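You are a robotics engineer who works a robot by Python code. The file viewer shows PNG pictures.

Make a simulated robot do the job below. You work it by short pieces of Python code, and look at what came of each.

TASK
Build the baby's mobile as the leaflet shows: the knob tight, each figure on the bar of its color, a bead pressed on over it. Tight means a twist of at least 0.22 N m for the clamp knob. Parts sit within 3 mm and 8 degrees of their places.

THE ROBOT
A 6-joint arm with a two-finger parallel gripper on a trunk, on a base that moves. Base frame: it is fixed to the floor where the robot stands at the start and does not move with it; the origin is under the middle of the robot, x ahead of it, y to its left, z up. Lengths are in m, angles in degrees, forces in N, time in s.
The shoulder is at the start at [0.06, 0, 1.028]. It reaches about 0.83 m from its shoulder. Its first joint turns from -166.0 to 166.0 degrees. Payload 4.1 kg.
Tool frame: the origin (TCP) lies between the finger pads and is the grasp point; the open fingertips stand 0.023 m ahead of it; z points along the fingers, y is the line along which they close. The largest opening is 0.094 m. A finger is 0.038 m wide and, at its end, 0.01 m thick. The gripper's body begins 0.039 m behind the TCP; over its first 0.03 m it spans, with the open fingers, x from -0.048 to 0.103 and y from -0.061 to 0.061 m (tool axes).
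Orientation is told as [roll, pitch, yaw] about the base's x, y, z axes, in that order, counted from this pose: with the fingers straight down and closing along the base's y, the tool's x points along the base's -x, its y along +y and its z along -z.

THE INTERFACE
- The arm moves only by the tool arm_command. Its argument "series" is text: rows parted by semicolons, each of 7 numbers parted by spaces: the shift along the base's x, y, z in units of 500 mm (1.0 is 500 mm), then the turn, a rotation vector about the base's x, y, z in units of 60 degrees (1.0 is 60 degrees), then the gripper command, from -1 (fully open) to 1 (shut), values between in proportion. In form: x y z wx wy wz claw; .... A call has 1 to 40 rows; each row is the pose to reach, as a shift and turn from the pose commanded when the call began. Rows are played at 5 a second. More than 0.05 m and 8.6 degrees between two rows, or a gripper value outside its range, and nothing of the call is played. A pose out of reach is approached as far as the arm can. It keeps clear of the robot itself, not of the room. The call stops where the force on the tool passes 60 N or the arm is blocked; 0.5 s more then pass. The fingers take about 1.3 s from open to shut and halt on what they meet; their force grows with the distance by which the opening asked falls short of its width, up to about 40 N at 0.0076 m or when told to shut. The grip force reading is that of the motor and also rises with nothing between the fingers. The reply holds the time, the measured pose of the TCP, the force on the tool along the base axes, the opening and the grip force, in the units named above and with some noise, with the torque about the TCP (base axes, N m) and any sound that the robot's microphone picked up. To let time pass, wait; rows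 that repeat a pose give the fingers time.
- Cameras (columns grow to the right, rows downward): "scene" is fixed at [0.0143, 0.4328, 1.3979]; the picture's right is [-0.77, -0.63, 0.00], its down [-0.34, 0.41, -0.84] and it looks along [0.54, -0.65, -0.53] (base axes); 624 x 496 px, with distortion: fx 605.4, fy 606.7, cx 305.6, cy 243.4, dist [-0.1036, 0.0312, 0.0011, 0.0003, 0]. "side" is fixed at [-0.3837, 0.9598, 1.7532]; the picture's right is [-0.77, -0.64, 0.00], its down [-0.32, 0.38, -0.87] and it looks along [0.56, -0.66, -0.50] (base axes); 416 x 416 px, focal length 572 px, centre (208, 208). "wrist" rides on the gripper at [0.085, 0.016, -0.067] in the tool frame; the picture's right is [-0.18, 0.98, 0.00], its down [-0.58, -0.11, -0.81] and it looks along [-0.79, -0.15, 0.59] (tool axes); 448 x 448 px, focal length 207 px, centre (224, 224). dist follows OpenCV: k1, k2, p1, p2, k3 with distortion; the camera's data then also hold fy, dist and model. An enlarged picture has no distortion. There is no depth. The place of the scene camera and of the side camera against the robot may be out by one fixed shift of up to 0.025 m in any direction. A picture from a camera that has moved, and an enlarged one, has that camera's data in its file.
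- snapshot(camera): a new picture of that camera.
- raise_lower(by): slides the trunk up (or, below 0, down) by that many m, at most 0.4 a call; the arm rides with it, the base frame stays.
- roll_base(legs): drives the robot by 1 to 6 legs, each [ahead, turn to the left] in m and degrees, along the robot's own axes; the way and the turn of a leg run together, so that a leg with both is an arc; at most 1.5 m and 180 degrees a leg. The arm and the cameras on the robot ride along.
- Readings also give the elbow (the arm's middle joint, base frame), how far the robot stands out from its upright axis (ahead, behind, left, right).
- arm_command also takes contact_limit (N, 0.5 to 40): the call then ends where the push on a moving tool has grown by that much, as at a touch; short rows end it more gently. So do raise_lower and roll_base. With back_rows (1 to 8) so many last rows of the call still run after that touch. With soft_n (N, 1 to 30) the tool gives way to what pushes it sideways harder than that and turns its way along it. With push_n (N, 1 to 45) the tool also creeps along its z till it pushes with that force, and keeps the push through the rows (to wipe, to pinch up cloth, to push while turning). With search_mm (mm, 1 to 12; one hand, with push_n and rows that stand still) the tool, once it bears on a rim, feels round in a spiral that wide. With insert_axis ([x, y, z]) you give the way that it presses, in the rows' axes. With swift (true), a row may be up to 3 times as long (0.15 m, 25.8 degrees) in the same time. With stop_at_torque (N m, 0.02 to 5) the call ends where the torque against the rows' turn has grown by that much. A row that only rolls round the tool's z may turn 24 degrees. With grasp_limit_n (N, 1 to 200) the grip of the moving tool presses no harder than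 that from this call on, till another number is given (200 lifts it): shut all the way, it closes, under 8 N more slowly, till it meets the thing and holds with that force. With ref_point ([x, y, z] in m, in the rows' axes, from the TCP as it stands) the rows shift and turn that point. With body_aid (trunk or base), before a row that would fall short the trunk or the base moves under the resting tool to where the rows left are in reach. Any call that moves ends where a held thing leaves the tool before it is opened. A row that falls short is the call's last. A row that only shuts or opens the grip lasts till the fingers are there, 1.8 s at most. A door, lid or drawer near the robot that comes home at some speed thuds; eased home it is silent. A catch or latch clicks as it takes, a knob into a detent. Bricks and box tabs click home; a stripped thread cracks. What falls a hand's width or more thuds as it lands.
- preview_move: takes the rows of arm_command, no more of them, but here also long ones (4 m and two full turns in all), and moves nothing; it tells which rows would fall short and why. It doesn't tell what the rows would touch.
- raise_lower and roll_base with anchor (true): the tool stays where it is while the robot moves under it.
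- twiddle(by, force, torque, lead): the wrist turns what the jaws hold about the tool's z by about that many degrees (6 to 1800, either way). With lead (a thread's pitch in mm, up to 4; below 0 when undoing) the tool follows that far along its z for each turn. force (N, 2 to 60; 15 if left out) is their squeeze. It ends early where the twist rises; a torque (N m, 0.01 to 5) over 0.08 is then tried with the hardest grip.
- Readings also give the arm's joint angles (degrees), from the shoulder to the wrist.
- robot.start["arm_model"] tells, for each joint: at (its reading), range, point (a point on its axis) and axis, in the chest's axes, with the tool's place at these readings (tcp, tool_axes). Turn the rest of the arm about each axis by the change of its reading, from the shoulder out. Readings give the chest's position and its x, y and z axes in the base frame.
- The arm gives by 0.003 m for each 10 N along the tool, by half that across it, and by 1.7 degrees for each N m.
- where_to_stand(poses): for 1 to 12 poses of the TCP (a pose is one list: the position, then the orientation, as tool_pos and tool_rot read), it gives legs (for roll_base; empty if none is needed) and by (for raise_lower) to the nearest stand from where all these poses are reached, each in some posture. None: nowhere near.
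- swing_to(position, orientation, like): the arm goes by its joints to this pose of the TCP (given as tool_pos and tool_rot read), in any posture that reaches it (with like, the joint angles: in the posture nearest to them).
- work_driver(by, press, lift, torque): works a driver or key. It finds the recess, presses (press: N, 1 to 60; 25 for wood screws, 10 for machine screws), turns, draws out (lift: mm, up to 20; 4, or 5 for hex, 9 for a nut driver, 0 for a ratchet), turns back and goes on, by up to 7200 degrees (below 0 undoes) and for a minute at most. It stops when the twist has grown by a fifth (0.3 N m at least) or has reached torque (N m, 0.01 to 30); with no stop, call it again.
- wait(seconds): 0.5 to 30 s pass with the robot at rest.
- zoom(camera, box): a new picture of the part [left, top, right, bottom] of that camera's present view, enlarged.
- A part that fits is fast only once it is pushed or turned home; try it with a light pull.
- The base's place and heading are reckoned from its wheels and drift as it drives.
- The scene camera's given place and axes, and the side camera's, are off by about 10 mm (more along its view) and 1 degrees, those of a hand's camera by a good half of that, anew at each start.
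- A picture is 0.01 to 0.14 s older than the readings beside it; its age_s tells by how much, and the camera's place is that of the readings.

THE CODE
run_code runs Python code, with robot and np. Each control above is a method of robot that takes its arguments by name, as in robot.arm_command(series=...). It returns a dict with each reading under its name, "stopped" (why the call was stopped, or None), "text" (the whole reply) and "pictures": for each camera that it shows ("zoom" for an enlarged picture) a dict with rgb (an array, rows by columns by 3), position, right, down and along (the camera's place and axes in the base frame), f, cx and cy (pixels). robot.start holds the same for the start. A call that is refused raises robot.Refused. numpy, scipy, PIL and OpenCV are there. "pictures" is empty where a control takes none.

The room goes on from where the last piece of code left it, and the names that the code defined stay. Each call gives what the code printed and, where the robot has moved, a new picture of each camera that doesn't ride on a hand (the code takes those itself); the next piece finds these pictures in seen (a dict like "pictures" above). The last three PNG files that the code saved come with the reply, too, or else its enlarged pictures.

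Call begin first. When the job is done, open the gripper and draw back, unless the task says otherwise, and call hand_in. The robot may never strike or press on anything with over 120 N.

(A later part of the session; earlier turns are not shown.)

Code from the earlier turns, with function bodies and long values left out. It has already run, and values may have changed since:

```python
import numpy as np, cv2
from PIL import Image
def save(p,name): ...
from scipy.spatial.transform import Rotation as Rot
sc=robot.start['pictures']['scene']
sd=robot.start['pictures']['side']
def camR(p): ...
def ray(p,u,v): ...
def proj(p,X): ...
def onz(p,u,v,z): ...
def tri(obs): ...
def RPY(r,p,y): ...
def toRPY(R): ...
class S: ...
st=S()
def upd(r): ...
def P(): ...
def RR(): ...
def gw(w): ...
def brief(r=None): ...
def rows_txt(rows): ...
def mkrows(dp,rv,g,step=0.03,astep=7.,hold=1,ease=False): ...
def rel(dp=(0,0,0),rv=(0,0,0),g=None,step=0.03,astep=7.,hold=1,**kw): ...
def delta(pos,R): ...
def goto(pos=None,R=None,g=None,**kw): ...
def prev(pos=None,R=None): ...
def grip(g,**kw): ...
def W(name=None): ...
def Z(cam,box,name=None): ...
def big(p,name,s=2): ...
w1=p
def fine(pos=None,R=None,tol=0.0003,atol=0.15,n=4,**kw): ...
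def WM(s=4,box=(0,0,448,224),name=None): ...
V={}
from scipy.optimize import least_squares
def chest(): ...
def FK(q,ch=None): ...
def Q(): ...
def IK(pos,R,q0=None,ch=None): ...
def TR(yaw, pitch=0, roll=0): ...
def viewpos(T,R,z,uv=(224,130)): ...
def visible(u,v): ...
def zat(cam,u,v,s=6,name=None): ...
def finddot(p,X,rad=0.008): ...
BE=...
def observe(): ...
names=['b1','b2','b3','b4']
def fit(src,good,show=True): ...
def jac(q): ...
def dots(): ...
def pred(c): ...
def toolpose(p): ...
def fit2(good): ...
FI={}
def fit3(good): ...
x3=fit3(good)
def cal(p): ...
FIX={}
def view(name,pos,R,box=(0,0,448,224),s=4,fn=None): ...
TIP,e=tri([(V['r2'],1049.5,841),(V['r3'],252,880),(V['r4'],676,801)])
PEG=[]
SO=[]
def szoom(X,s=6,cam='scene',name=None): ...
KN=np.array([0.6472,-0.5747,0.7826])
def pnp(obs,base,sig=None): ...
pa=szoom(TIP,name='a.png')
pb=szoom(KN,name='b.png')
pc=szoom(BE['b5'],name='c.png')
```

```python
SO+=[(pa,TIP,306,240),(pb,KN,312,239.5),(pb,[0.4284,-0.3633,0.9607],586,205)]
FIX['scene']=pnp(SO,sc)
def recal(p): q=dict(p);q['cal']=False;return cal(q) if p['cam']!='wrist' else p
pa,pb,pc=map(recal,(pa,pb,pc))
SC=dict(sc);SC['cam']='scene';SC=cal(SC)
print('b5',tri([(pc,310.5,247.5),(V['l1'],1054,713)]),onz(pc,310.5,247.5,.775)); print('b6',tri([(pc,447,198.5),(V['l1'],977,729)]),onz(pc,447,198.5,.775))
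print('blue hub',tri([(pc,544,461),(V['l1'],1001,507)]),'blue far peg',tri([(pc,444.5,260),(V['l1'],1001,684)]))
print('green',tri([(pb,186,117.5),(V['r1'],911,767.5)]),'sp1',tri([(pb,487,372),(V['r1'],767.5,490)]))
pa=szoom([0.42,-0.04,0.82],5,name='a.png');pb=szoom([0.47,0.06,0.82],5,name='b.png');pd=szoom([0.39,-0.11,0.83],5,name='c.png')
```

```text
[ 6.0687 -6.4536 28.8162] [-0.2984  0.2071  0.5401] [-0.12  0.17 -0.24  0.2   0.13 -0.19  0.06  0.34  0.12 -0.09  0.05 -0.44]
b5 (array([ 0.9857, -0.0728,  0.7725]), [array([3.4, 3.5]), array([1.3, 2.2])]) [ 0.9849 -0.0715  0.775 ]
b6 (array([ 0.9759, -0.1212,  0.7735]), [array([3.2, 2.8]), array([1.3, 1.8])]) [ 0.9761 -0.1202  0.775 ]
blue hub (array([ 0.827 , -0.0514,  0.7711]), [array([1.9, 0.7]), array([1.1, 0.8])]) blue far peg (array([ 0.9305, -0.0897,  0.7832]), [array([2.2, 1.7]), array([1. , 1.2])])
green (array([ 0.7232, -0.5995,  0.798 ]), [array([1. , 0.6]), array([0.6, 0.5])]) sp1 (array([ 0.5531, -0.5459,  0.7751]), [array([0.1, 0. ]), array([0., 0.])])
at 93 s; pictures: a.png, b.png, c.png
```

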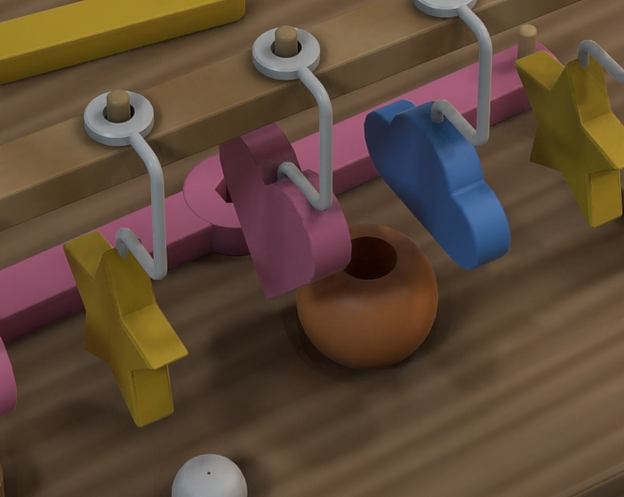

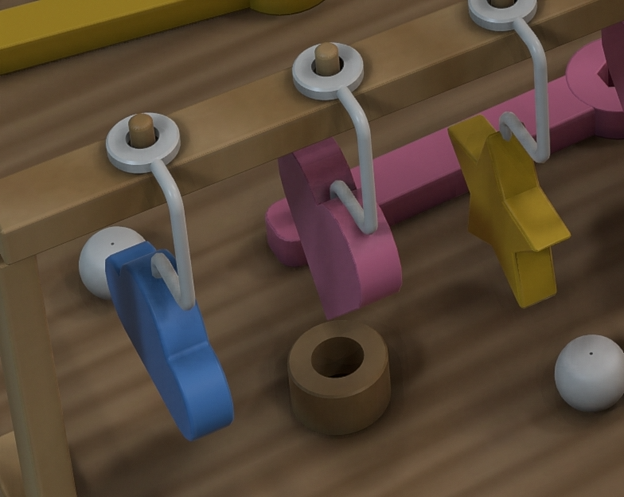

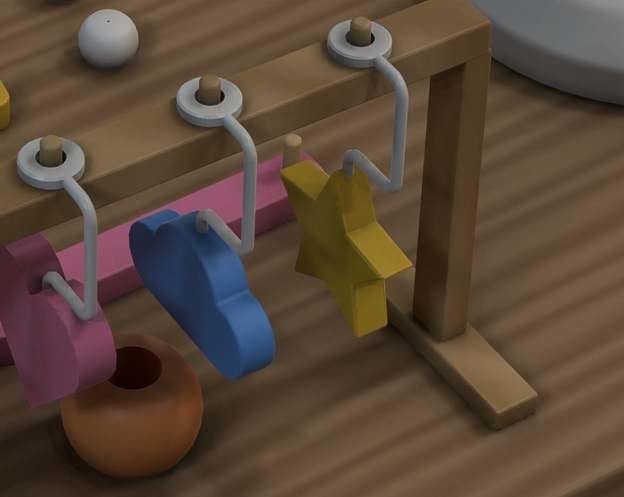

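```python
ZT=0.760
FL=onz(V['f1'],1441,155,ZT);FR=onz(V['r2'],505,615,ZT);BL=onz(V['l1'],1130,731,ZT);BR=onz(V['r1'],897,850,ZT)
print(FL,FR,BL,BR, tri([(V['f1'],1441,155),(V['a'],1534,272)]))
tv=FL-FR;tv/=np.linalg.norm(tv);TA=np.degrees(np.arctan2(-tv[0],tv[1]));print(TA)
nv=np.array([tv[1],-tv[0],0]);MT=np.array([nv,tv,[0,0,1]])
def NT(X): return MT@np.array(X)
def XY(n,t,z): return MT.T@np.array([n,t,z])
def show(n,X):
    if isinstance(X,tuple): print(n,NT(X[0]),np.round(X[1],1).tolist());return X[0]
    print(n,NT(X));return X
for n,X in dict(FL=FL,FR=FR,BL=BL,BR=BR,TIP=TIP,KN=KN,green=[0.7232,-0.5995,0.798],sp1=[0.5531,-0.5459,0.7751],blue=[0.827,-0.0514,0.7711],bluefar=[0.9305,-0.0897,0.7832],**BE).items(): show(n,X)
BE['b5']=np.array([0.9850,-0.0725,0.775]);BE['b6']=np.array([0.9755,-0.1208,0.775])
for i,X in enumerate(PEG): show('peg%d'%i,X)
show('peg2',tri([(pa,286,32),(V['f1'],775,804),(V['l2'],512,495)]));show('peg3',tri([(pa,118,97),(V['f1'],947,778),(V['l2'],716,397)]));show('peg4',tri([(pb,327,49),(V['f1'],1134,747),(V['l2'],950,283)]))
show('ring3',tri([(pa,119.5,116),(V['f1'],948,763),(V['l2'],721,394)]))
OR=show('orange',tri([(pa,367,258),(V['f1'],728,627),(V['a'],1000,600)]))
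SP2=show('sp2',tri([(pb,338,357),(V['f1'],1080,531),(V['a'],1275,533)]))
show('pinkhub',tri([(V['a'],1030,693),(V['l2'],717,659)]));show('pinkpegL',tri([(V['a'],1242,659),(V['l2'],980,550),(V['f1'],1053,680)]));show('pinkpegR',tri([(V['a'],841,744),(pd,292,139)]))
show('yelhub',tri([(V['a'],1160,829),(V['l2'],968,829),(V['f1'],986,840)]));show('yelpegR',tri([(V['a'],983,848),(V['l2'],728,887),(V['f1'],784,868)]));show('yelpegL',tri([(V['l2'],1239,795),(V['f1'],1202,847)]))
show('bluenear',onz(V['l1'],1006,258,0.7832))
show('leafFL',onz(V['l1'],787,272,ZT));show('leafBL',onz(V['l1'],924,630,ZT));show('leafFR',onz(V['r1'],940,543,ZT))
show('legL',onz(V['a'],1116,289,0));show('legL',onz(V['a'],1149,282,0));show('legR',onz(V['f1'],441,171,0));show('legR',onz(V['f1'],465,217,0));show('legR2',onz(V['f1'],364,197,0))
show('rackfootR',onz(V['f1'],446,514,ZT+.006));show('rackfootL',onz(V['f1'],1333,308,ZT+.006));show('rackfootL back',onz(V['l2'],1231,332,ZT+.006))
show('racktopR',onz(V['l2'],78,666,0.884));show('racktopR',onz(V['l2'],134,724,0.884));show('racktopL',onz(V['l2'],1461,102,0.884))
# figure outlines in their own plane t=const
def ont(p,u,v,t):
    o,d=ray(p,u,v);return o+d*(t-o@tv)/(d@tv)
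t2,t3,t1=NT(PEG[2])[1],NT(PEG[3])[1],NT(PEG[1])[1]
for n,uv,t in [('wire top',(325,102),t2),('wire bot',(324,203),t2),('wire in',(285,170),t2),('heart tip',(268,296),t2+.004),('heart front',(316,270),t2+.004),('heart back',(220,150),t2+.004),('star low',(138,425),t3+.004),('star front',(150,367),t3+.004),('star back',(65,243),t3+.004),('cloud low',(470,268),t1+.004),('cloud back',(365,125),t1+.004)]: show(n,ont(pa,*uv,t))
```

```text
[0.4261 0.1796 0.76  ] [ 0.2013 -0.4677  0.76  ] [ 1.0427 -0.036   0.76  ] [ 0.8119 -0.6889  0.76  ] (array([0.4276, 0.1807, 0.7566]), [array([0.3, 0.1]), array([-0.2, -0.1])])
-19.14667218013769
FL [0.3436 0.3094 0.76  ]
FR [ 0.3436 -0.3758  0.76  ]
BL [0.9968 0.308  0.76  ]
BR [ 0.9929 -0.3845  0.76  ]
TIP [ 0.5236 -0.2028  1.0421]
KN [ 0.7999 -0.3306  0.7826]
green [ 0.8798 -0.3291  0.798 ]
sp1 [ 0.7016 -0.3343  0.7751]
blue [0.7981 0.2227 0.7711]
bluefar [0.9084 0.2205 0.7832]
b1 [ 0.6242 -0.0198  0.7749]
b2 [ 0.5829 -0.0142  0.775 ]
b3 [0.3885 0.1452 0.775 ]
b4 [0.4958 0.2451 0.775 ]
b5 [0.9496 0.2532 0.775 ]
b6 [0.9576 0.2048 0.775 ]
peg0 [0.4116 0.0064 0.8969]
peg1 [0.4116 0.0558 0.8955]
peg2 [0.4119 0.1057 0.8954]
peg3 [0.4124 0.1561 0.8939]
peg4 [0.4126 0.2068 0.8939]
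peg5 [0.4131 0.2573 0.8922]
peg2 [0.4121 0.1066 0.8989] [[-1.2, 3.1], [0.8, 1.3], [-3.5, 1.5]]
peg3 [0.4126 0.1564 0.8987] [[-0.3, 2.3], [2.5, 0.9], [-4.2, 2.0]]
peg4 [0.4129 0.2062 0.8984] [[1.0, 3.3], [2.5, 2.9], [-2.8, 1.8]]
ring3 [0.4122 0.1565 0.8929] [[-0.8, 0.9], [1.1, 0.1], [-2.6, 1.0]]
orange [0.4231 0.0731 0.7907] [[0.2, -0.2], [0.1, -0.3], [0.1, 0.2]]
sp2 [0.4238 0.2069 0.7743] [[0.9, 0.5], [1.2, 0.8], [-0.5, -0.1]]
pinkhub [0.4858 0.0816 0.7692] [[-0.1, 0.3], [0.1, -0.4]]
pinkpegL [0.4823 0.1918 0.782 ] [[0.3, -0.1], [-0.4, 0.5], [0.1, -0.2]]
pinkpegR [ 0.4871 -0.0268  0.787 ] [[0.4, 0.3], [0.9, 0.3]]
yelhub [0.5923 0.1494 0.7698] [[0.3, 0.3], [-0.6, 0.1], [0.1, -0.5]]
yelpegR [0.5776 0.0405 0.782 ] [[0.8, 0.3], [0.6, 0.0], [-1.4, -0.3]]
yelpegL [0.6077 0.2592 0.7821] [[0.0, -0.0], [-0.0, 0.0]]
bluenear [0.6885 0.2241 0.7832]
leafFL [0.6934 0.1456 0.76  ]
leafBL [0.8816 0.1787 0.76  ]
leafFR [ 0.7668 -0.2689  0.76  ]
legL [0.375 0.251 0.   ]
legL [0.3767 0.2883 0.    ]
legR [ 0.3753 -0.3165  0.    ]
legR [ 0.4125 -0.3162  0.    ]
legR2 [ 0.3758 -0.4056  0.    ]
rackfootR [ 0.3709 -0.0196  0.766 ]
rackfootL [0.373  0.2853 0.766 ]
rackfootL back [0.4523 0.2856 0.766 ]
racktopR [ 0.4026 -0.0378  0.884 ]
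racktopR [ 0.4203 -0.0375  0.884 ]
racktopL [0.4217 0.2986 0.884 ]
wire top [0.3924 0.1057 0.8901]
wire bot [0.3928 0.1057 0.8536]
wire in [0.4141 0.1057 0.8484]
heart tip [0.4174 0.1097 0.7991]
heart front [0.3903 0.1097 0.8328]
heart back [0.4446 0.1097 0.8333]
star low [0.4017 0.1601 0.7897]
star front [0.3926 0.1601 0.8206]
star back [0.4435 0.1601 0.8231]
cloud low [0.389  0.0598 0.8091]
cloud back [0.4467 0.0598 0.8179]
at 93 s; pictures: none, as the robot has not moved
```

```python
def draw(p,segs=(),pts=(),name=None,col=(0,255,0),s=1,img=None):
    im=cv2.resize(p['rgb'],None,fx=s,fy=s,interpolation=cv2.INTER_CUBIC) if img is None else img
    for sg in segs:
        uv=(proj(p,sg)*s-0.5)*16
        if np.abs(uv).max()<1e6: cv2.polylines(im,[np.round(uv).astype(np.int32)],False,col,1,cv2.LINE_AA,4)
    for X in pts:
        u,v=(proj(p,X)[0]*s-0.5);cv2.drawMarker(im,(int(round(u)),int(round(v))),(255,0,0),cv2.MARKER_CROSS,9,1)
    if name: Image.fromarray(im).save(name)
    return im
def boxsegs(b,T=np.zeros(3),R=np.eye(3)):
    c=np.array([[x,y,z] for x in b[0] for y in b[1] for z in b[2]])@R.T+T
    return [c[[i,j]] for i in range(8) for j in range(i) if bin(i^j).count('1')==1]
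def hand(w):
    B={}
    for s in(1,-1):
        B['tip%d'%s]=[(-.019,.019),sorted((s*w/2,s*(w/2+.0105))),(0,.023)]
        B['fin%d'%s]=[(-.019,.019),sorted((s*w/2,s*(w/2+.014))),(-.039,0)]
        B['slide%d'%s]=[(-.012,.012),sorted((0,s*(w/2+.014))),(-.052,-.039)]
    B['rail']=[(-.024,.024),(-.055,.055),(-.056,-.039)]
    B['motor']=[(-.027,.027),(-.046,.046),(-.095,-.056)]
    B['box']=[(-.048,-.027),(-.02,.02),(-.088,-.054)]
    B['neck']=[(-.035,.035),(-.035,.035),(-.15,-.095)]
    B['camarm']=[(.03,.085),(-.003,.025),(-.115,-.08)]
    B['cam']=[(.07,.108),(-.003,.035),(-.1,-.06)]
    return B
w=cal(W());T,R=w['T'],w['R']
p=cal(Z('scene',[100,100,330,340]))
draw(p,[sg for b in hand(.094).values() for sg in boxsegs(b,T,R)],name='a.png',s=2);
r=goto([0.40,0.14,1.10],TR(-127,0),hold=3) if False else None
```

```text
at 93 s; pictures: a.png
```

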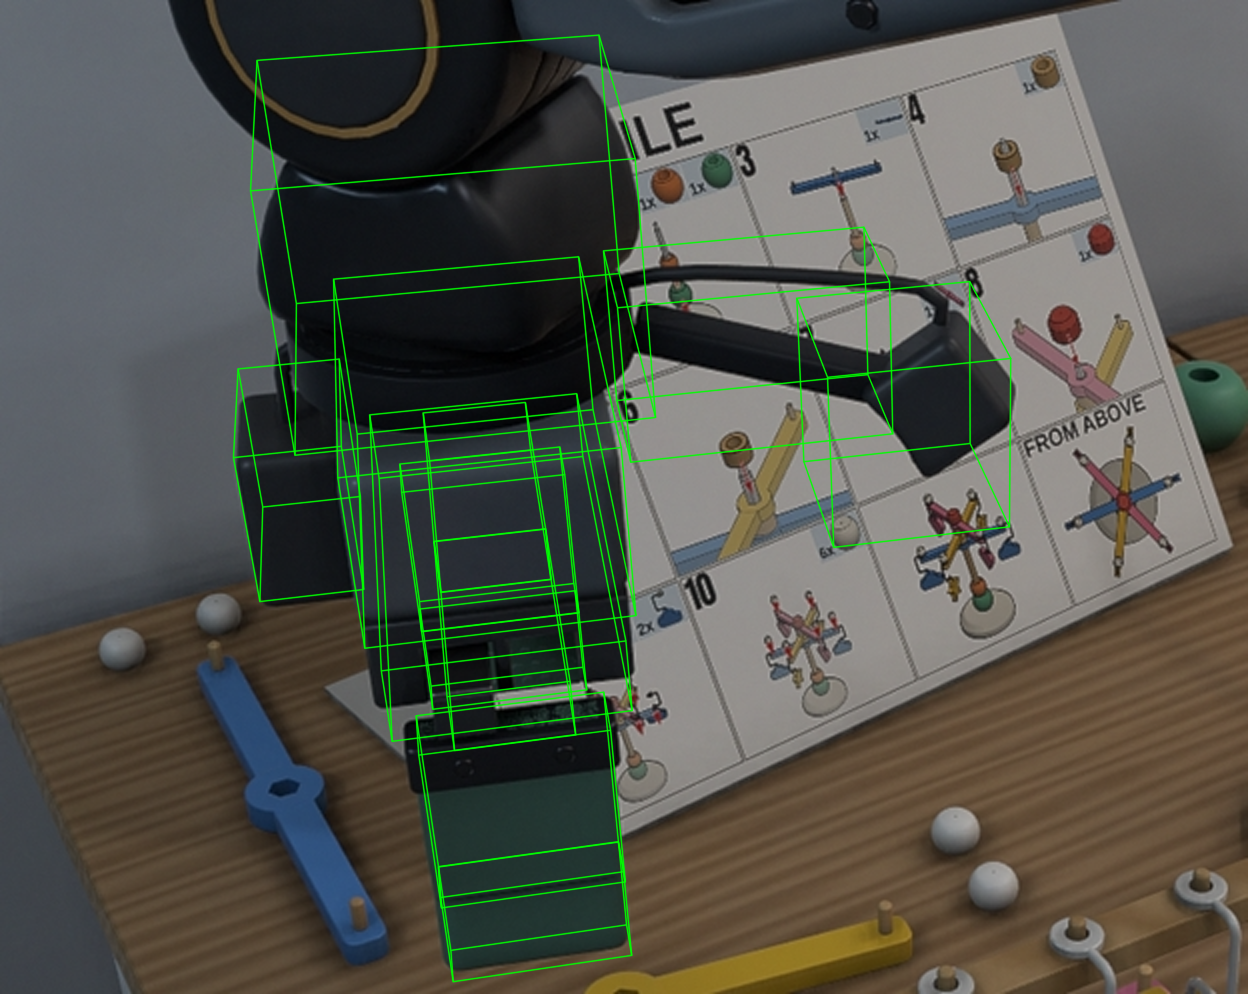

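```python
from functools import lru_cache
def hand(w):
    B={}
    for s in(1,-1):
        B['tip%d'%s]=[(-.019,.019),sorted((s*w/2,s*(w/2+.0105))),(0,.023)]
        B['fin%d'%s]=[(-.02,.02),sorted((s*w/2,s*(w/2+.014))),(-.039,0)]
        B['slide%d'%s]=[(-.016,.016),sorted((0,s*(w/2+.014))),(-.052,-.039)]
    B['rail']=[(-.026,.026),(-.050,.050),(-.056,-.039)]
    B['motor']=[(-.028,.028),(-.048,.048),(-.095,-.056)]
    B['box']=[(-.048,-.027),(-.02,.02),(-.088,-.054)]
    B['neck']=[(-.036,.036),(-.036,.036),(-.15,-.088)]
    B['camarm']=[(.03,.085),(-.003,.025),(-.115,-.08)]
    B['cam']=[(.07,.11),(-.003,.035),(-.1,-.06)]
    return B
@lru_cache(64)
def handpts(w,d=0.004):
    out=[];lab=[]
    for k,b in hand(w).items():
        g=[np.linspace(a,c,int(np.ceil((c-a)/d))+1) for a,c in b]
        G=np.stack(np.meshgrid(*g,indexing='ij'),-1);m=np.ones(G.shape[:3],bool);m[1:-1,1:-1,1:-1]=False
        out.append(G[m]);lab+=[k]*m.sum()
    return np.vstack(out),np.array(lab)
def sdbox(X,lo,hi):
    c=(np.array(lo)+hi)/2;h=(np.array(hi)-lo)/2;q=np.abs(X-c)-h
    return np.linalg.norm(np.maximum(q,0),axis=1)+np.minimum(q.max(1),0)
def sdcyl(X,n,t,r,z0,z1):
    q=np.c_[np.hypot(X[:,0]-n,X[:,1]-t)-r,np.abs(X[:,2]-(z0+z1)/2)-(z1-z0)/2]
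    return np.linalg.norm(np.maximum(q,0),axis=1)+np.minimum(q.max(1),0)
def sdobox(X,c,M,h): 
    return sdbox((X-c)@np.array(M).T,-np.array(h),np.array(h))
def bar_sd(n,t,ang,z):
    a=np.radians(ang);M=[[np.cos(a),np.sin(a),0],[-np.sin(a),np.cos(a),0],[0,0,1]];d=np.array(M[0])*0.11
    return lambda X: np.minimum.reduce([sdobox(X,[n,t,z+.005],M,[.119,.008,.005]),sdcyl(X,n,t,.016,z,z+.01),sdcyl(X,n+d[0],t+d[1],.0025,z,z+.023),sdcyl(X,n-d[0],t-d[1],.0025,z,z+.023)])
lTL=tri([(SC,134,146),(sd|{'position':sd['position']},123,153)])[0]
LFL=np.array([0.6934,0.1456,0.76]);LFR=np.array([0.7668,-0.2689,0.76]);lu=(LFL-LFR)/np.linalg.norm(LFL-LFR);lb=np.array([lu[1],-lu[0],0])
def onplane(p,u,v,X0,N):
    o,d=ray(p,u,v);o=NT(o);d=NT(d);return o+d*((X0-o)@N)/(d@N)
LTL=onplane(SC,134,146,LFL,lu);LTR=onplane(SC,318,96,LFR,lu);print(LTL,LTR)
lv=(LTL-LFL);lh=np.linalg.norm(lv);lv/=lh;ln=np.cross(lu,lv)
OB={'table':lambda X:sdbox(X,[.3436,-1.2,.73],[1.0,.31,.76]),
 'wall':lambda X:1.02-X[:,0],
 'leaflet':lambda X:np.minimum(sdobox(X,(LFL+LFR)/2+lv*lh/2,[lu,lv,ln],[.212,lh/2+.002,.004]),sdobox(X,(LFL+LFR)/2+lb*.096,[lu,lb,[0,0,1]],[.212,.096,.002])),
 'rod':lambda X:np.minimum(sdcyl(X,.5236,-.2028,.008,.76,1.043),sdcyl(X,.5236,-.2028,.08,.76,.79)),
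 'rack':lambda X:np.minimum.reduce([sdbox(X,[.403,-.038,.876],[.421,.3,.90]),sdbox(X,[.403,-.036,.76],[.421,-.018,.88]),sdbox(X,[.403,.283,.76],[.421,.3,.88]),sdbox(X,[.37,-.036,.76],[.453,-.018,.767]),sdbox(X,[.37,.283,.76],[.453,.3,.767])]),
 'pink':bar_sd(.4858,.0816,91.3,.76),'yellow':bar_sd(.5923,.1494,82.2,.76),'blue':bar_sd(.7981,.2227,-0.9,.76),
 'toys':lambda X:sdbox(X,[.4,-1.0,.76],[.95,-.41,.80])}
for i in range(6): OB['fig%d'%i]=(lambda t:lambda X:np.minimum(sdbox(X,[.381,t-.005,.80],[.445,t+.005,.848]),sdbox(X,[.39,t-.002,.84],[.415,t+.002,.895])))(.0064+.05*i)
def addcyl(k,n,t,r,h): OB[k]=lambda X:sdcyl(X,n,t,r,.76,.76+h)
for k,X in BE.items(): addcyl(k,*NT(X)[:2],.009,.015)
addcyl('orange',.4231,.0731,.018,.031);addcyl('green',.8798,-.3291,.022,.038);addcyl('knob',.7999,-.3306,.015,.023);addcyl('sp1',.7016,-.3343,.013,.015);addcyl('sp2',.4238,.2069,.013,.015)
def clear(pos,R,w=0.094,skip=(),q=None,extra=None):
    H,lab=handpts(round(w,3));X=(H@R.T+pos)@MT.T;rad=np.zeros(len(X))
    if extra is not None:
        E=(extra@R.T+pos)@MT.T;X=np.vstack([X,E]);rad=np.r_[rad,np.zeros(len(E))];lab=np.r_[lab,['held']*len(E)]
    if q is not None:
        pts=FK(q)[2];s=np.linspace(0,1,16)[:,None]
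        A=np.vstack([pts[1]+(pts[2]-pts[1])*s,pts[2]+(pts[3]-pts[2])*s[::3],pts[3]+(pts[4]-pts[3])*s])@MT.T
        X=np.vstack([X,A]);rad=np.r_[rad,[.075]*16,[.065]*6,np.linspace(.06,.05,16)];lab=np.r_[lab,['upper']*16,['elbow']*6,['fore']*16]
    res=[]
    for k,f in OB.items():
        if k in skip: continue
        d=f(X)-rad;i=d.argmin();res.append((round(float(d[i])*1000,1),k,str(lab[i])))
    return sorted(res)
def pathcheck(pos,R,w=None,skip=(),start=None,extra=None,q0=None):
    p0,Ra=start or (P(),RR());w=st.r['width'] if w is None else w
    rv=Rot.from_matrix(R@Ra.T).as_rotvec();n=int(max(2,np.linalg.norm(pos-p0)/0.012,np.linalg.norm(rv)/0.1))
    q=Q() if q0 is None else q0;best={};emax=0
    for s in np.linspace(0,1,n+1)[1:]:
        p=p0+(pos-p0)*s;Ri=Rot.from_rotvec(rv*s).as_matrix()@Ra;q,e=IK(p,Ri,q);emax=max(emax,e)
        for d,k,l in clear(p,Ri,w,skip,q,extra):
            if k not in best or d<best[k][0]: best[k]=(d,k,l,round(float(s),2))
    return sorted(best.values())[:3],round(float(emax),1),q
def go(pos=None,R=None,margin=8,skip=(),extra=None,**kw):
    pos=P() if pos is None else np.array(pos,float);R=RR() if R is None else R
    extra=getattr(st,'held',None) if extra is None else extra
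    c,e,q=pathcheck(pos,R,skip=tuple(skip)+tuple(getattr(st,'skip',())),extra=extra)
    if c[0][0]<margin or e>1: raise RuntimeError(f'not safe: {c} ik {e} {q.round(0)}')
    r=goto(pos,R,**kw)
    if r['stopped'] or 'out of reach' in r['text']: brief(r);raise RuntimeError('stopped')
    return r
def TT(yaw,pitch=0,roll=0): return TR(TA+yaw,pitch,roll)
go(XY(.33,.25,1.0),TT(-30,0));brief()
go(XY(.335,.24,.93),TT(-45,-10),hold=3);brief()
V['f2']=cal(WM(4,name='a.png'))
```

```text
[0.8329 0.1703 1.0295] [ 0.9107 -0.2434  1.0235]
t=96.9 pos=[0.3926, 0.1278, 0.9992] rot=[0.3, -0.2, -49.1] F=[0.4, 0.3, 0.0] T=[-0.01, -0.03, 0.02] w=0.0938 gf=0.2 J=[-20.9, 3.8, 0.0, 120.8, 0.0, 54.9, 70.0] | joints allow a turn about the tool's z of: [100.0, -240.0]
t=98.2 pos=[0.3944, 0.117, 0.9323] rot=[0.2, -9.6, -64.2] F=[0.08, -0.12, -0.39] T=[-0.02, -0.02, 0.02] w=0.0938 gf=0.0 J=[-24.1, 11.3, 0.0, 125.8, -14.1, 43.3, 98.6] | joints allow a turn about the tool's z of: [70.0, -270.0]
at 98 s; pictures: scene, side, a.png
```

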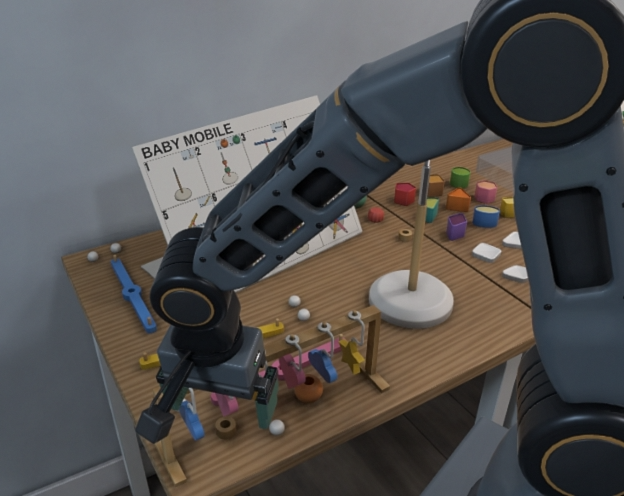

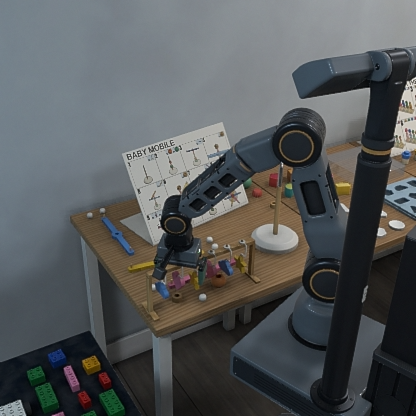

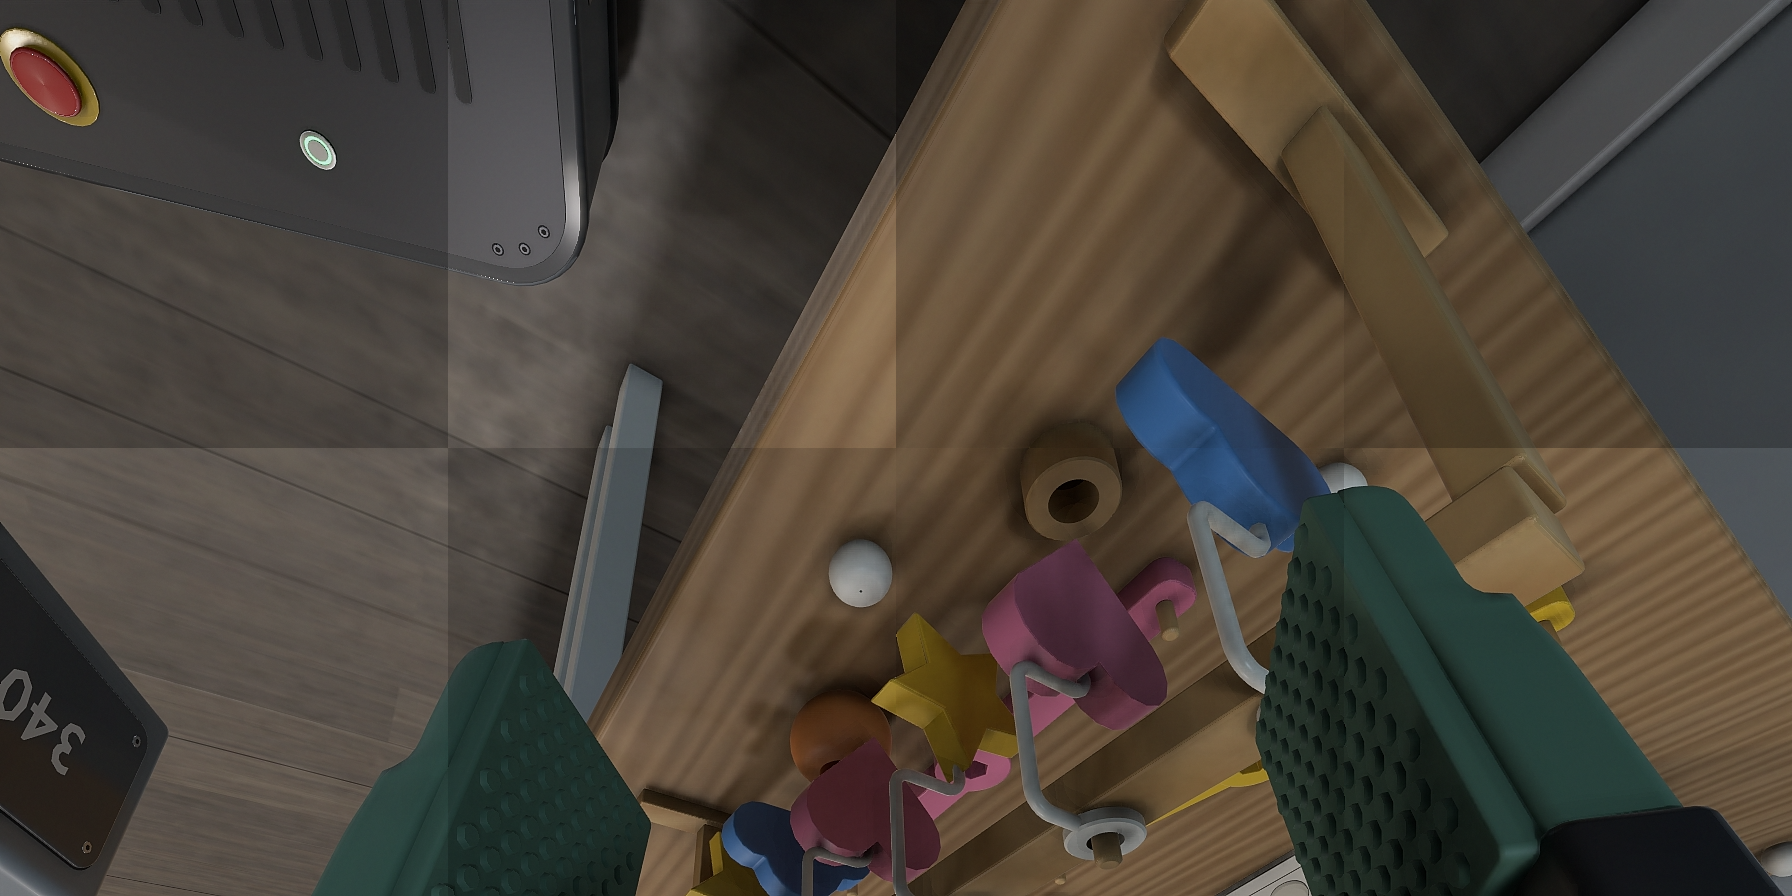

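```python
f2=V['f2']
show('heart4 tip',tri([(f2,1073,540),(pb,333,317)]))
show('heart2 tip',tri([(f2,872,740),(pa,268,296)]))
show('star3 low',tri([(f2,916,613),(pa,138,425),(V['f1'],946,521)]))
show('star3 front',tri([(f2,893,683),(pa,150,368),(V['f1'],944,548)]))
show('star3 front far',tri([(f2,873,702),(pa,187,354),(V['f1'],910,553)]))
show('wire4 bot',tri([(f2,1019,667),(pb,369,227),(V['f1'],1109,585)]))
show('wire4 in',tri([(f2,1084,686),(pb,337,187),(V['f1'],1107,638)]))
show('wire4 top',tri([(f2,1036,800),(pb,364,120),(V['l2'],912,150)]))
show('ring4',tri([(f2,1105,835),(pb,328,69),(V['f1'],1132,733),(V['l2'],950,282)]))
show('peg4',tri([(f2,1110,862),(pb,327,49),(V['f1'],1134,747),(V['l2'],950,283)]))
t4=0.2066
for n,uv,t in [('h front',(1013,608),t4+.004),('h back',(1167,690),t4+.004),('h lobe',(1140,712),t4+.004),('cloud low front',(1165,339),t4+.054),('cloud front',(1165,370),t4+.054)]: show(n,ont(f2,*uv,t))
def size(p,X,px): return px/p['f']*((np.array(X)-p['position'])@p['along'])*1000
print('orange',size(pa,OR,140),'hole',size(pa,OR,59));print('sp',size(pb,SP2,101),size(pb,SP2,51));print('bead',size(pb,BE['b3'],72))
print('ring',size(pb,PEG[4],71),'ring hole',size(V['l2'],PEG[4]-[0,0,.003],43),'ring',size(V['l2'],PEG[4]-[0,0,.003],93),'peg',size(pb,PEG[4],23),'wire',size(pb,PEG[4],13))
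r1=V['r1'];print('green',size(r1,[0.7232,-0.5995,0.78],83),size(r1,[0.7232,-0.5995,0.798],28),'knob',size(r1,KN,62))
print('rod',size(V['r2'],[0.4284,-0.3633,0.9607],60),'thread',size(V['r2'],TIP,42),'base',size(V['r3'],[0.4284,-0.3633,0.775],379))
l2=V['l2'];X=XY(.4858,.0816,.77);print('hub',size(l2,X,85),'hex',[NT(onz(l2,*uv,.77))*1000 for uv in[(699,653),(713,642),(731,648),(736,666),(722,677),(704,671)]])
```

```text
heart4 tip [0.4126 0.2116 0.805 ] [[-0.6, -2.4], [0.2, -2.3]]
heart2 tip [0.4122 0.1128 0.8058] [[-0.6, -1.0], [-0.3, -1.4]]
star3 low [0.3975 0.1616 0.7954] [[-0.5, -2.4], [1.6, -2.5], [0.9, 0.4]]
star3 front [0.3876 0.1618 0.8274] [[-0.4, -3.4], [2.1, -4.5], [1.4, -0.6]]
star3 front far [0.3875 0.1512 0.8268] [[-1.1, -2.9], [0.6, -3.6], [0.6, -0.1]]
wire4 bot [0.3923 0.2062 0.8546] [[1.6, -1.8], [3.1, -1.6], [1.5, -0.2]]
wire4 in [0.4139 0.2059 0.8498] [[0.1, -2.6], [2.5, -1.5], [1.4, 1.0]]
wire4 top [0.3918 0.2065 0.892 ] [[2.2, 1.0], [-0.7, 1.5], [-3.0, -0.3]]
ring4 [0.4122 0.2063 0.8933] [[2.0, -2.5], [2.0, -0.2], [1.9, 1.7], [-3.0, -0.6]]
peg4 [0.4124 0.206  0.8995] [[1.1, -4.3], [2.0, 1.0], [2.6, 4.7], [-4.4, -1.1]]
h front [0.3877 0.2106 0.8431]
h back [0.4408 0.2106 0.8432]
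h lobe [0.4272 0.2106 0.8563]
cloud low front [0.3887 0.2606 0.8128]
cloud front [0.3849 0.2606 0.8267]
orange 41.14497241410029 hole 17.339666945942266
sp 28.41358894876492 14.34745580581199
bead 20.283020683628013
ring 18.254053528958913 ring hole 8.245742810782074 ring 17.83381584657518 peg 5.9132849460007755 wire 3.34229149121783
green 52.84661381613484 17.464859408689673 knob 34.93037687756533
rod 15.16321047996158 thread 7.4000296120363105 base 149.71967801137677
hub 33.632332497037936 hex [array([481.1438,  76.1939, 770.    ]), array([479.2953,  83.5698, 770.    ]), array([483.9156,  89.1228, 770.    ]), array([491.0029,  87.5718, 770.    ]), array([492.9832,  80.1194, 770.    ]), array([488.2395,  74.4747, 770.    ])]
at 98 s; pictures: none, as the robot has not moved
```

```python
go(XY(.32,.25,1.05),TT(-20,0))
go(XY(.27,.33,1.15),TT(70,0),hold=3);brief()
V['room1']=cal(WM(2,name='a.png'))
go(XY(.27,.33,1.15),TT(130,0),hold=3);brief()
V['room2']=cal(WM(2,name='b.png'))
```

```text
t=102.9 pos=[0.3653, 0.2231, 1.1493] rot=[-0.2, 0.0, 50.9] F=[0.12, 0.1, 0.07] T=[-0.03, 0.0, -0.04] w=0.0938 gf=0.2 J=[-36.4, 0.6, 0.0, 98.1, -0.2, 81.2, -14.5] | joints allow a turn about the tool's z of: [180.0, -150.0]
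t=105.4 pos=[0.3625, 0.2229, 1.1484] rot=[0.2, 0.3, 111.0] F=[0.37, -0.23, 0.02] T=[-0.04, 0.0, 0.0] w=0.0938 gf=0.0 J=[-36.5, 0.4, 0.0, 98.2, -0.3, 81.7, -74.5] | joints allow a turn about the tool's z of: [240.0, -90.0]
at 105 s; pictures: scene, side, a.png, b.png
```

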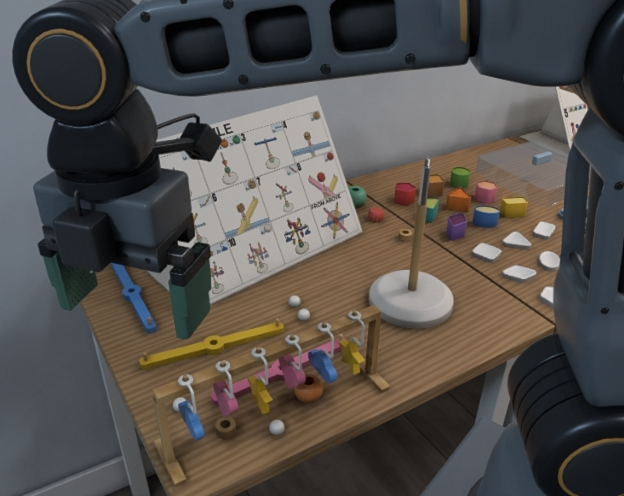

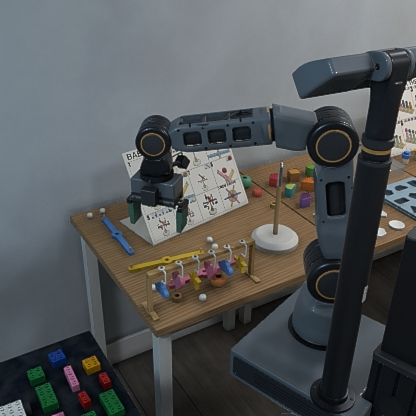

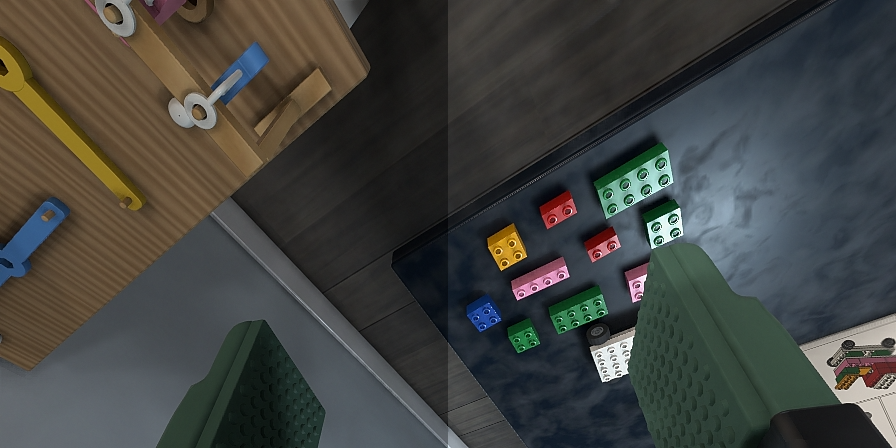

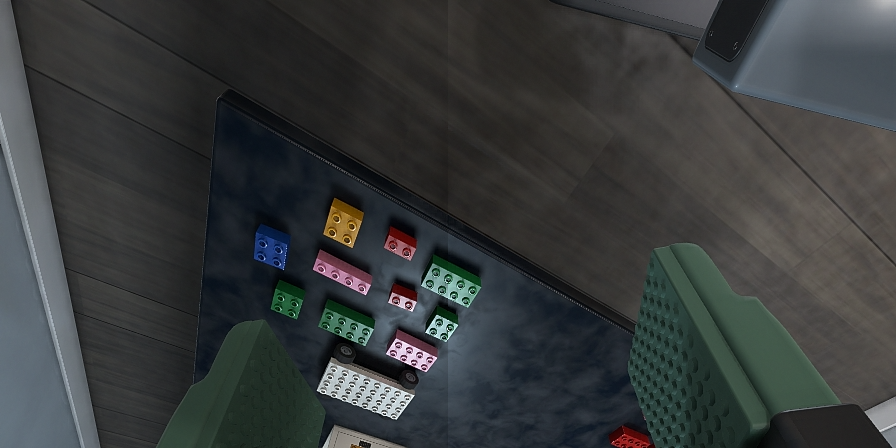

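```python
SD=dict(sd);SD['cam']='side'
FIX['side']=pnp([(SD,TIP,282,162),(SD,BE['b3'],203,295),(SD,BE['b5'],90,214),(SD,BE['b1'],210,238),(SD,KN,258,189),(SD,FL,155,331),(SD,BL,70,214)],sd);SD=cal(SD)
X=show('corner',tri([(V['room1'],393,264),(V['room2'],218,98),(SD,89,333)]))
zc=X[2]
show('edge',onz(V['room1'],836,0,zc));show('edge',onz(V['room2'],632,336,zc))
w1=cal(w1)
for uv in [(233,187),(246,187),(210,236),(275,235),(210,243)]: show('foot',onz(w1,*uv,0.02))
print('platform',tri([(V['room2'],737,88),(SD,231,350)]),tri([(V['room2'],693,57),(SD,231,376)]))
print('base corner',tri([(V['f2'],524,248),(V['a'],742,260)]))
print('pole',onz(SD,330,392,0.79),onz(SD,350,404,0.79))
Z('side',[0,250,250,416],'a.png');
```

```text
[ 13.4809 -13.6104  24.5271] [ 0.5969 -0.5543  0.713 ] [ 0.26 -1.23 -1.83  2.44 -1.48 -3.98 -1.18 -0.62  0.41  0.98  2.1  -0.81  1.73  3.22]
corner [0.4308 0.458  0.751 ] [[-0.7, 0.3], [2.0, 0.1], [-0.4, -0.1]]
edge [0.0096 0.4637 0.751 ]
edge [-0.0938  0.4646  0.751 ]
foot [0.2349 0.7791 0.02  ]
foot [0.1326 0.7829 0.02  ]
foot [0.4785 1.4767 0.02  ]
foot [-0.2088  1.4845  0.02  ]
foot [0.4913 1.6197 0.02  ]
platform (array([0.176 , 0.1941, 0.8646]), [array([ 1. , -0.6]), array([-0.2,  0.1])]) (array([0.1752, 0.1925, 0.7824]), [array([ 2.8, -2. ]), array([-0.8,  0.2])])
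base corner (array([ 0.2046, -0.1959,  0.2479]), [array([-1. , -0.6]), array([0.2, 0.9])])
pole [-0.024   0.0901  0.79  ] [-0.0734  0.091   0.79  ]
at 105 s; pictures: a.png
```

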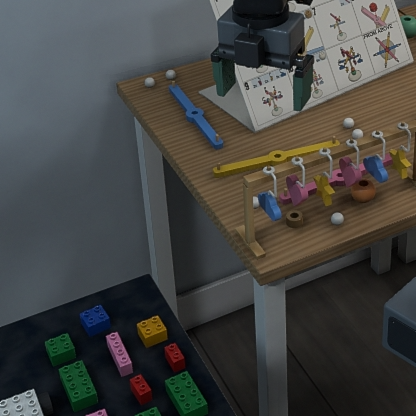

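```python
OB['table2']=lambda X:sdbox(X,[-.6,.455,.7],[.44,1.3,.78])
go(XY(.33,.2,1.15),TT(20,0))
go(XY(.385,-.12,1.12),TT(0,0),g=gw(0.004))
go(XY(.385,-.12,.80),TT(0,0),hold=2);brief()
zs=[]
for i in range(3):
    r=rel([0,0,-0.03],step=0.002,contact_limit=3);brief()
    r=upd(robot.wait(seconds=0.5));w=cal(W());print(w['T'],r['mean force'],FK(Q())[0]);zs.append(w['T'][2])
    rel([0,0,0.008])
print(np.mean(zs)-0.023)
```

```text
t=114.6 pos=[0.3232, -0.2381, 0.7997] rot=[-0.5, 0.1, -19.3] F=[0.43, -0.31, -0.45] T=[0.04, 0.01, -0.02] w=0.0044 gf=0.0 J=[41.9, 31.7, 0.0, 126.3, -1.0, 21.9, -21.7] | joints allow a turn about the tool's z of: [190.0, -150.0]
t=117.4 pos=[0.3232, -0.2369, 0.7838] rot=[-0.3, 0.1, -19.3] F=[-0.8, 0.6, 0.4] T=[0.0, -0.03, -0.02] w=0.0044 gf=0.0 J=[41.8, 34.6, 0.0, 125.8, -1.0, 19.6, -21.6] STOPPED: stopped in row 12: the force on the tool changed by as much as was asked; the commanded pose now lies on the row's line, as far along as the tool got | joints allow a turn about the tool's z of: [190.0, -150.0] | stopped in row 12: the force on the tool changed by as much as was asked; the commanded pose now lies on the row's line, as far along as the tool got
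[ 0.324  -0.2365  0.7839] [0.18, -0.11, 0.52] [ 0.3231 -0.2372  0.7832]
t=120.2 pos=[0.3232, -0.2377, 0.7831] rot=[-0.3, 0.0, -19.3] F=[0.5, 0.1, 1.5] T=[0.02, -0.01, -0.01] w=0.0044 gf=0.2 J=[41.8, 34.6, 0.0, 125.8, -1.0, 19.5, -21.6] STOPPED: stopped in row 6: the force on the tool changed by as much as was asked; the commanded pose now lies on the row's line, as far along as the tool got | joints allow a turn about the tool's z of: [190.0, -150.0] | stopped in row 6: the force on the tool changed by as much as was asked; the commanded pose now lies on the row's line, as far along as the tool got
[ 0.3239 -0.2368  0.7835] [-0.01, -0.16, 0.21] [ 0.3231 -0.2372  0.7832]
t=123.0 pos=[0.3233, -0.2371, 0.7831] rot=[-0.4, 0.1, -19.3] F=[-0.6, -1.2, 0.4] T=[-0.05, -0.03, -0.02] w=0.0044 gf=0.1 J=[41.8, 34.6, 0.0, 125.9, -1.0, 19.5, -21.5] STOPPED: stopped in row 6: the force on the tool changed by as much as was asked; the commanded pose now lies on the row's line, as far along as the tool got | joints allow a turn about the tool's z of: [190.0, -150.0] | stopped in row 6: the force on the tool changed by as much as was asked; the commanded pose now lies on the row's line, as far along as the tool got
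[ 0.3239 -0.2365  0.7835] [0.61, -0.2, 0.41] [ 0.3224 -0.2367  0.783 ]
0.7606333217357006
at 124 s; pictures: scene, side
```

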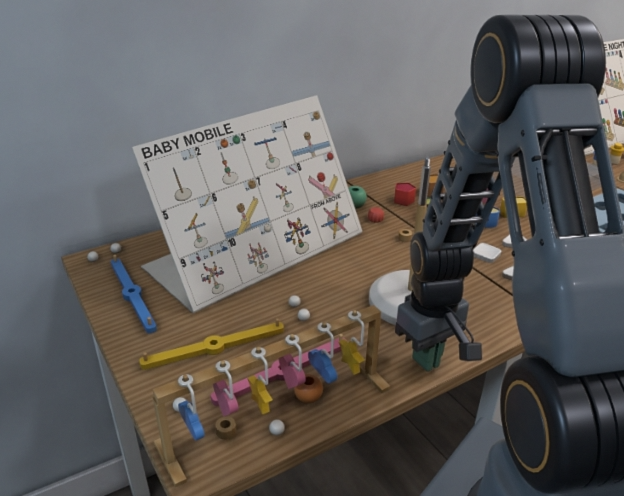

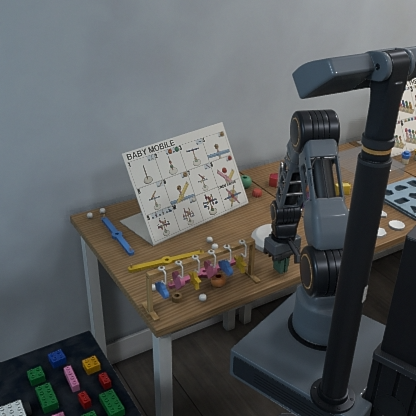

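```python
go(XY(.385,-.12,.86),TT(0,0),skip=['table'])
go(XY(.36,-.08,1.12),TT(0,0));brief()
st.Rd=np.eye(3);st.td=np.zeros(3);st.vch=None
def P(): return st.Rd@np.array(st.r['tool_pos'],float)+st.td
def RR(): return st.Rd@RPY(*st.r['tool_rot'])
def chest():
    if st.vch is not None: return st.vch
    return st.Rd@np.array(st.r['chest position'])+st.td,st.Rd@np.array(st.r['chest axes']).T
def rel(dp=(0,0,0),rv=(0,0,0),g=None,step=0.03,astep=7.,hold=1,**kw):
    if g is not None: st.g=g
    dp=st.Rd.T@np.array(dp,float);rv=st.Rd.T@np.array(rv,float)
    n=int(max(1,np.ceil(np.linalg.norm(dp)/step),np.ceil(np.linalg.norm(rv)/astep)))
    k=int(np.ceil(n/(39-hold)))
    for i in range(k):
        r=upd(robot.arm_command(series=rows_txt(mkrows(dp/k,rv/k,st.g,step,astep,hold if i==k-1 else 0)),**kw))
        if r['stopped']: break
    return r
def toworld(p,cam):
    p['tp']=P();p['tR']=RR();p['cam']=cam
    if cam=='wrist':
        p['position']=st.Rd@p['position']+st.td
        for k in('right','down','along'): p[k]=st.Rd@p[k]
    return p
def W(name=None):
    p=toworld(robot.snapshot(camera='wrist')['pictures']['wrist'],'wrist')
    if name: save(p,name)
    return p
def Z(cam,box,name=None):
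    p=toworld(robot.zoom(camera=cam,box=[int(round(b)) for b in box])['pictures']['zoom'],cam);p['box']=box
    if name: save(p,name)
    return p
def vchest(n,t,h,z): return XY(n,t,z),Rot.from_euler('z',TA+h,degrees=True).as_matrix()
def AU(az,al):  # fingers point along azimuth az (table frame), al degrees below level, camera up
    return TT(az+180,90-al)
def AD(az,al): return TT(az,-(90-al))
def corner_grasp(C,R,al,up=True,a=0.005,gap=0.0012):
    # TCP so that point C (x,y) lies a behind the tip edge; lower tip corner is gap above the table
    s,c=np.sin(np.radians(al)),np.cos(np.radians(al));z=R[:,2];h=np.array([z[0],z[1],0])/c
    tz=ZT+gap+0.023*s+0.019*c
    d=((0.023-a)-(tz-C[2])*s)/c
    return np.array([C[0],C[1],tz])-h*d
def multiIK(pos,R,seeds=None):
    out=[]
    for q0 in seeds or [[0,50,60,j5,j6,j7] for j5,j6,j7 in[(0,40,0),(0,-40,0),(60,30,110),(-60,30,-110),(60,-30,110),(-60,-30,-110),(120,30,60),(-120,30,-60),(90,70,90),(-90,70,-90),(90,70,-90),(-90,70,90)]]:
        q,e=IK(pos,R,q0)
        if e<0.5 and not any(np.abs(q-o).max()<2 for o in out): out.append(q)
    return out
for zc in(1.028,0.98):
  st.vch=vchest(0.108,0.24,0,zc)
  for k,azs in(('b5',(-8,8)),('b6',(-8,-14))):
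    for al in(25,30,35):
      for az in azs:
        R=AU(az,al);pos=corner_grasp(BE[k]-[0,0,.0075],R,al);qs=multiIK(pos,R,[[0,70,40,60,20,110],[0,70,40,-60,20,-110]])
        print(zc,k,al,az,[q.round(0).tolist() for q in qs],clear(pos,R,0.03,skip=[k,'blue'],q=qs[0] if qs else None)[:3])
st.vch=None
```

```text
t=127.3 pos=[0.312, -0.1931, 1.124] rot=[0.1, 0.0, -18.8] F=[-0.4, 0.4, -0.2] T=[0.03, -0.03, 0.02] w=0.0044 gf=0.0 J=[37.8, -10.1, 0.0, 113.4, 0.2, 76.7, -19.0] | joints allow a turn about the tool's z of: [190.0, -150.0]
1.028 b5 25 -8 [[-4.0, 87.0, 36.0, 58.0, -12.0, 127.0], [-4.0, 87.0, 36.0, -122.0, 12.0, -53.0]] [(1.2, 'table', 'tip1'), (13.3, 'b6', 'tip1'), (38.6, 'leaflet', 'rail')]
1.028 b5 25 8 [[1.0, 86.0, 36.0, 132.0, 11.0, 44.0], [1.0, 86.0, 36.0, -48.0, -11.0, -136.0]] [(1.2, 'table', 'tip1'), (14.7, 'b6', 'tip1'), (20.8, 'leaflet', 'fore')]
1.028 b5 30 -8 [[-3.0, 88.0, 31.0, 103.0, -10.0, 82.0], [-3.0, 88.0, 31.0, -77.0, 10.0, -98.0]] [(1.2, 'table', 'tip1'), (13.2, 'b6', 'tip1'), (34.3, 'rack', 'upper')]
1.028 b5 30 8 [[1.0, 87.0, 32.0, 78.0, 8.0, 97.0], [1.0, 87.0, 32.0, -102.0, -8.0, -83.0]] [(1.2, 'table', 'tip1'), (14.7, 'b6', 'tip1'), (20.8, 'leaflet', 'fore')]
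1.028 b5 35 -8 [[-3.0, 92.0, 19.0, 147.0, -17.0, 39.0], [-3.0, 92.0, 19.0, -33.0, 17.0, -141.0]] [(1.2, 'table', 'tip1'), (12.8, 'rack', 'upper'), (13.0, 'b6', 'tip1')]
1.028 b5 35 8 [[1.0, 91.0, 22.0, 29.0, 15.0, 147.0], [1.0, 91.0, 22.0, -151.0, -15.0, -33.0]] [(1.2, 'table', 'tip1'), (14.7, 'b6', 'tip1'), (18.9, 'rack', 'upper')]
1.028 b6 25 -8 [[1.0, 89.0, 30.0, 58.0, -8.0, 125.0], [1.0, 89.0, 30.0, -122.0, 8.0, -55.0]] [(1.2, 'table', 'tip1'), (9.6, 'b5', 'fin-1'), (17.6, 'leaflet', 'box')]
1.028 b6 25 -14 [[-1.0, 92.0, 25.0, 85.0, -13.0, 102.0], [-1.0, 92.0, 25.0, -95.0, 13.0, -78.0]] [(1.2, 'table', 'tip1'), (7.6, 'b5', 'fin-1'), (16.0, 'rack', 'upper')]
1.028 b6 30 -8 [[1.0, 92.0, 22.0, 136.0, -9.0, 47.0], [1.0, 92.0, 22.0, -44.0, 9.0, -133.0]] [(1.2, 'table', 'tip1'), (9.5, 'b5', 'fin-1'), (13.9, 'rack', 'upper')]
1.028 b6 30 -14 [] [(1.2, 'table', 'tip1'), (7.6, 'b5', 'fin-1'), (26.7, 'leaflet', 'rail')]
1.028 b6 35 -8 [] [(1.2, 'table', 'tip1'), (9.6, 'b5', 'fin-1'), (25.5, 'leaflet', 'box')]
1.028 b6 35 -14 [] [(1.2, 'table', 'tip1'), (7.7, 'b5', 'fin-1'), (29.9, 'wall', 'tip-1')]
0.98 b5 25 -8 [[-4.0, 78.0, 44.0, 59.0, -12.0, 126.0], [-4.0, 78.0, 44.0, -121.0, 12.0, -54.0]] [(1.2, 'table', 'tip1'), (13.3, 'b6', 'tip1'), (26.5, 'rack', 'upper')]
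0.98 b5 25 8 [[1.0, 78.0, 44.0, 130.0, 11.0, 46.0], [1.0, 78.0, 44.0, -50.0, -10.0, -134.0]] [(1.2, 'table', 'tip1'), (14.7, 'b6', 'tip1'), (20.8, 'leaflet', 'fore')]
0.98 b5 30 -8 [[-3.0, 79.0, 39.0, 103.0, -10.0, 82.0], [-3.0, 79.0, 39.0, -77.0, 10.0, -98.0]] [(1.2, 'table', 'tip1'), (13.2, 'b6', 'tip1'), (23.2, 'rack', 'upper')]
0.98 b5 30 8 [[1.0, 79.0, 40.0, 77.0, 8.0, 99.0], [1.0, 79.0, 40.0, -103.0, -8.0, -81.0]] [(1.2, 'table', 'tip1'), (14.7, 'b6', 'tip1'), (20.8, 'leaflet', 'fore')]
0.98 b5 35 -8 [[-3.0, 81.0, 32.0, 142.0, -15.0, 43.0], [-3.0, 81.0, 32.0, -37.0, 15.0, -137.0]] [(1.2, 'table', 'tip1'), (13.0, 'b6', 'tip1'), (13.9, 'rack', 'upper')]
0.98 b5 35 8 [[1.0, 81.0, 33.0, 32.0, 13.0, 144.0], [1.0, 81.0, 33.0, -148.0, -13.0, -36.0]] [(1.2, 'table', 'tip1'), (14.7, 'b6', 'tip1'), (15.9, 'rack', 'upper')]
0.98 b6 25 -8 [[1.0, 80.0, 40.0, 55.0, -8.0, 128.0], [1.0, 80.0, 40.0, -125.0, 8.0, -52.0]] [(1.2, 'table', 'tip1'), (9.6, 'b5', 'fin-1'), (17.6, 'leaflet', 'box')]
0.98 b6 25 -14 [[-1.0, 81.0, 37.0, 79.0, -14.0, 108.0], [-1.0, 81.0, 37.0, -101.0, 14.0, -72.0]] [(1.2, 'table', 'tip1'), (7.6, 'b5', 'fin-1'), (13.3, 'rack', 'upper')]
0.98 b6 30 -8 [[1.0, 81.0, 34.0, 127.0, -7.0, 57.0], [1.0, 81.0, 34.0, -53.0, 8.0, -123.0]] [(1.2, 'table', 'tip1'), (9.5, 'b5', 'fin-1'), (13.2, 'rack', 'upper')]
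0.98 b6 30 -14 [[-0.0, 83.0, 31.0, 118.0, -14.0, 69.0], [-0.0, 83.0, 31.0, -62.0, 14.0, -111.0]] [(1.2, 'table', 'tip1'), (6.8, 'rack', 'upper'), (7.6, 'b5', 'fin-1')]
0.98 b6 35 -8 [[1.0, 85.0, 24.0, 160.0, -17.0, 23.0], [1.0, 85.0, 24.0, -20.0, 17.0, -157.0]] [(-2.7, 'rack', 'upper'), (1.2, 'table', 'tip1'), (4.8, 'fig5', 'upper')]
0.98 b6 35 -14 [[-0.0, 89.0, 17.0, 149.0, -23.0, 38.0], [-0.0, 89.0, 17.0, -31.0, 23.0, -142.0]] [(-18.7, 'rack', 'upper'), (-12.1, 'fig5', 'upper'), (-5.5, 'fig4', 'upper')]
at 127 s; pictures: scene, side
```

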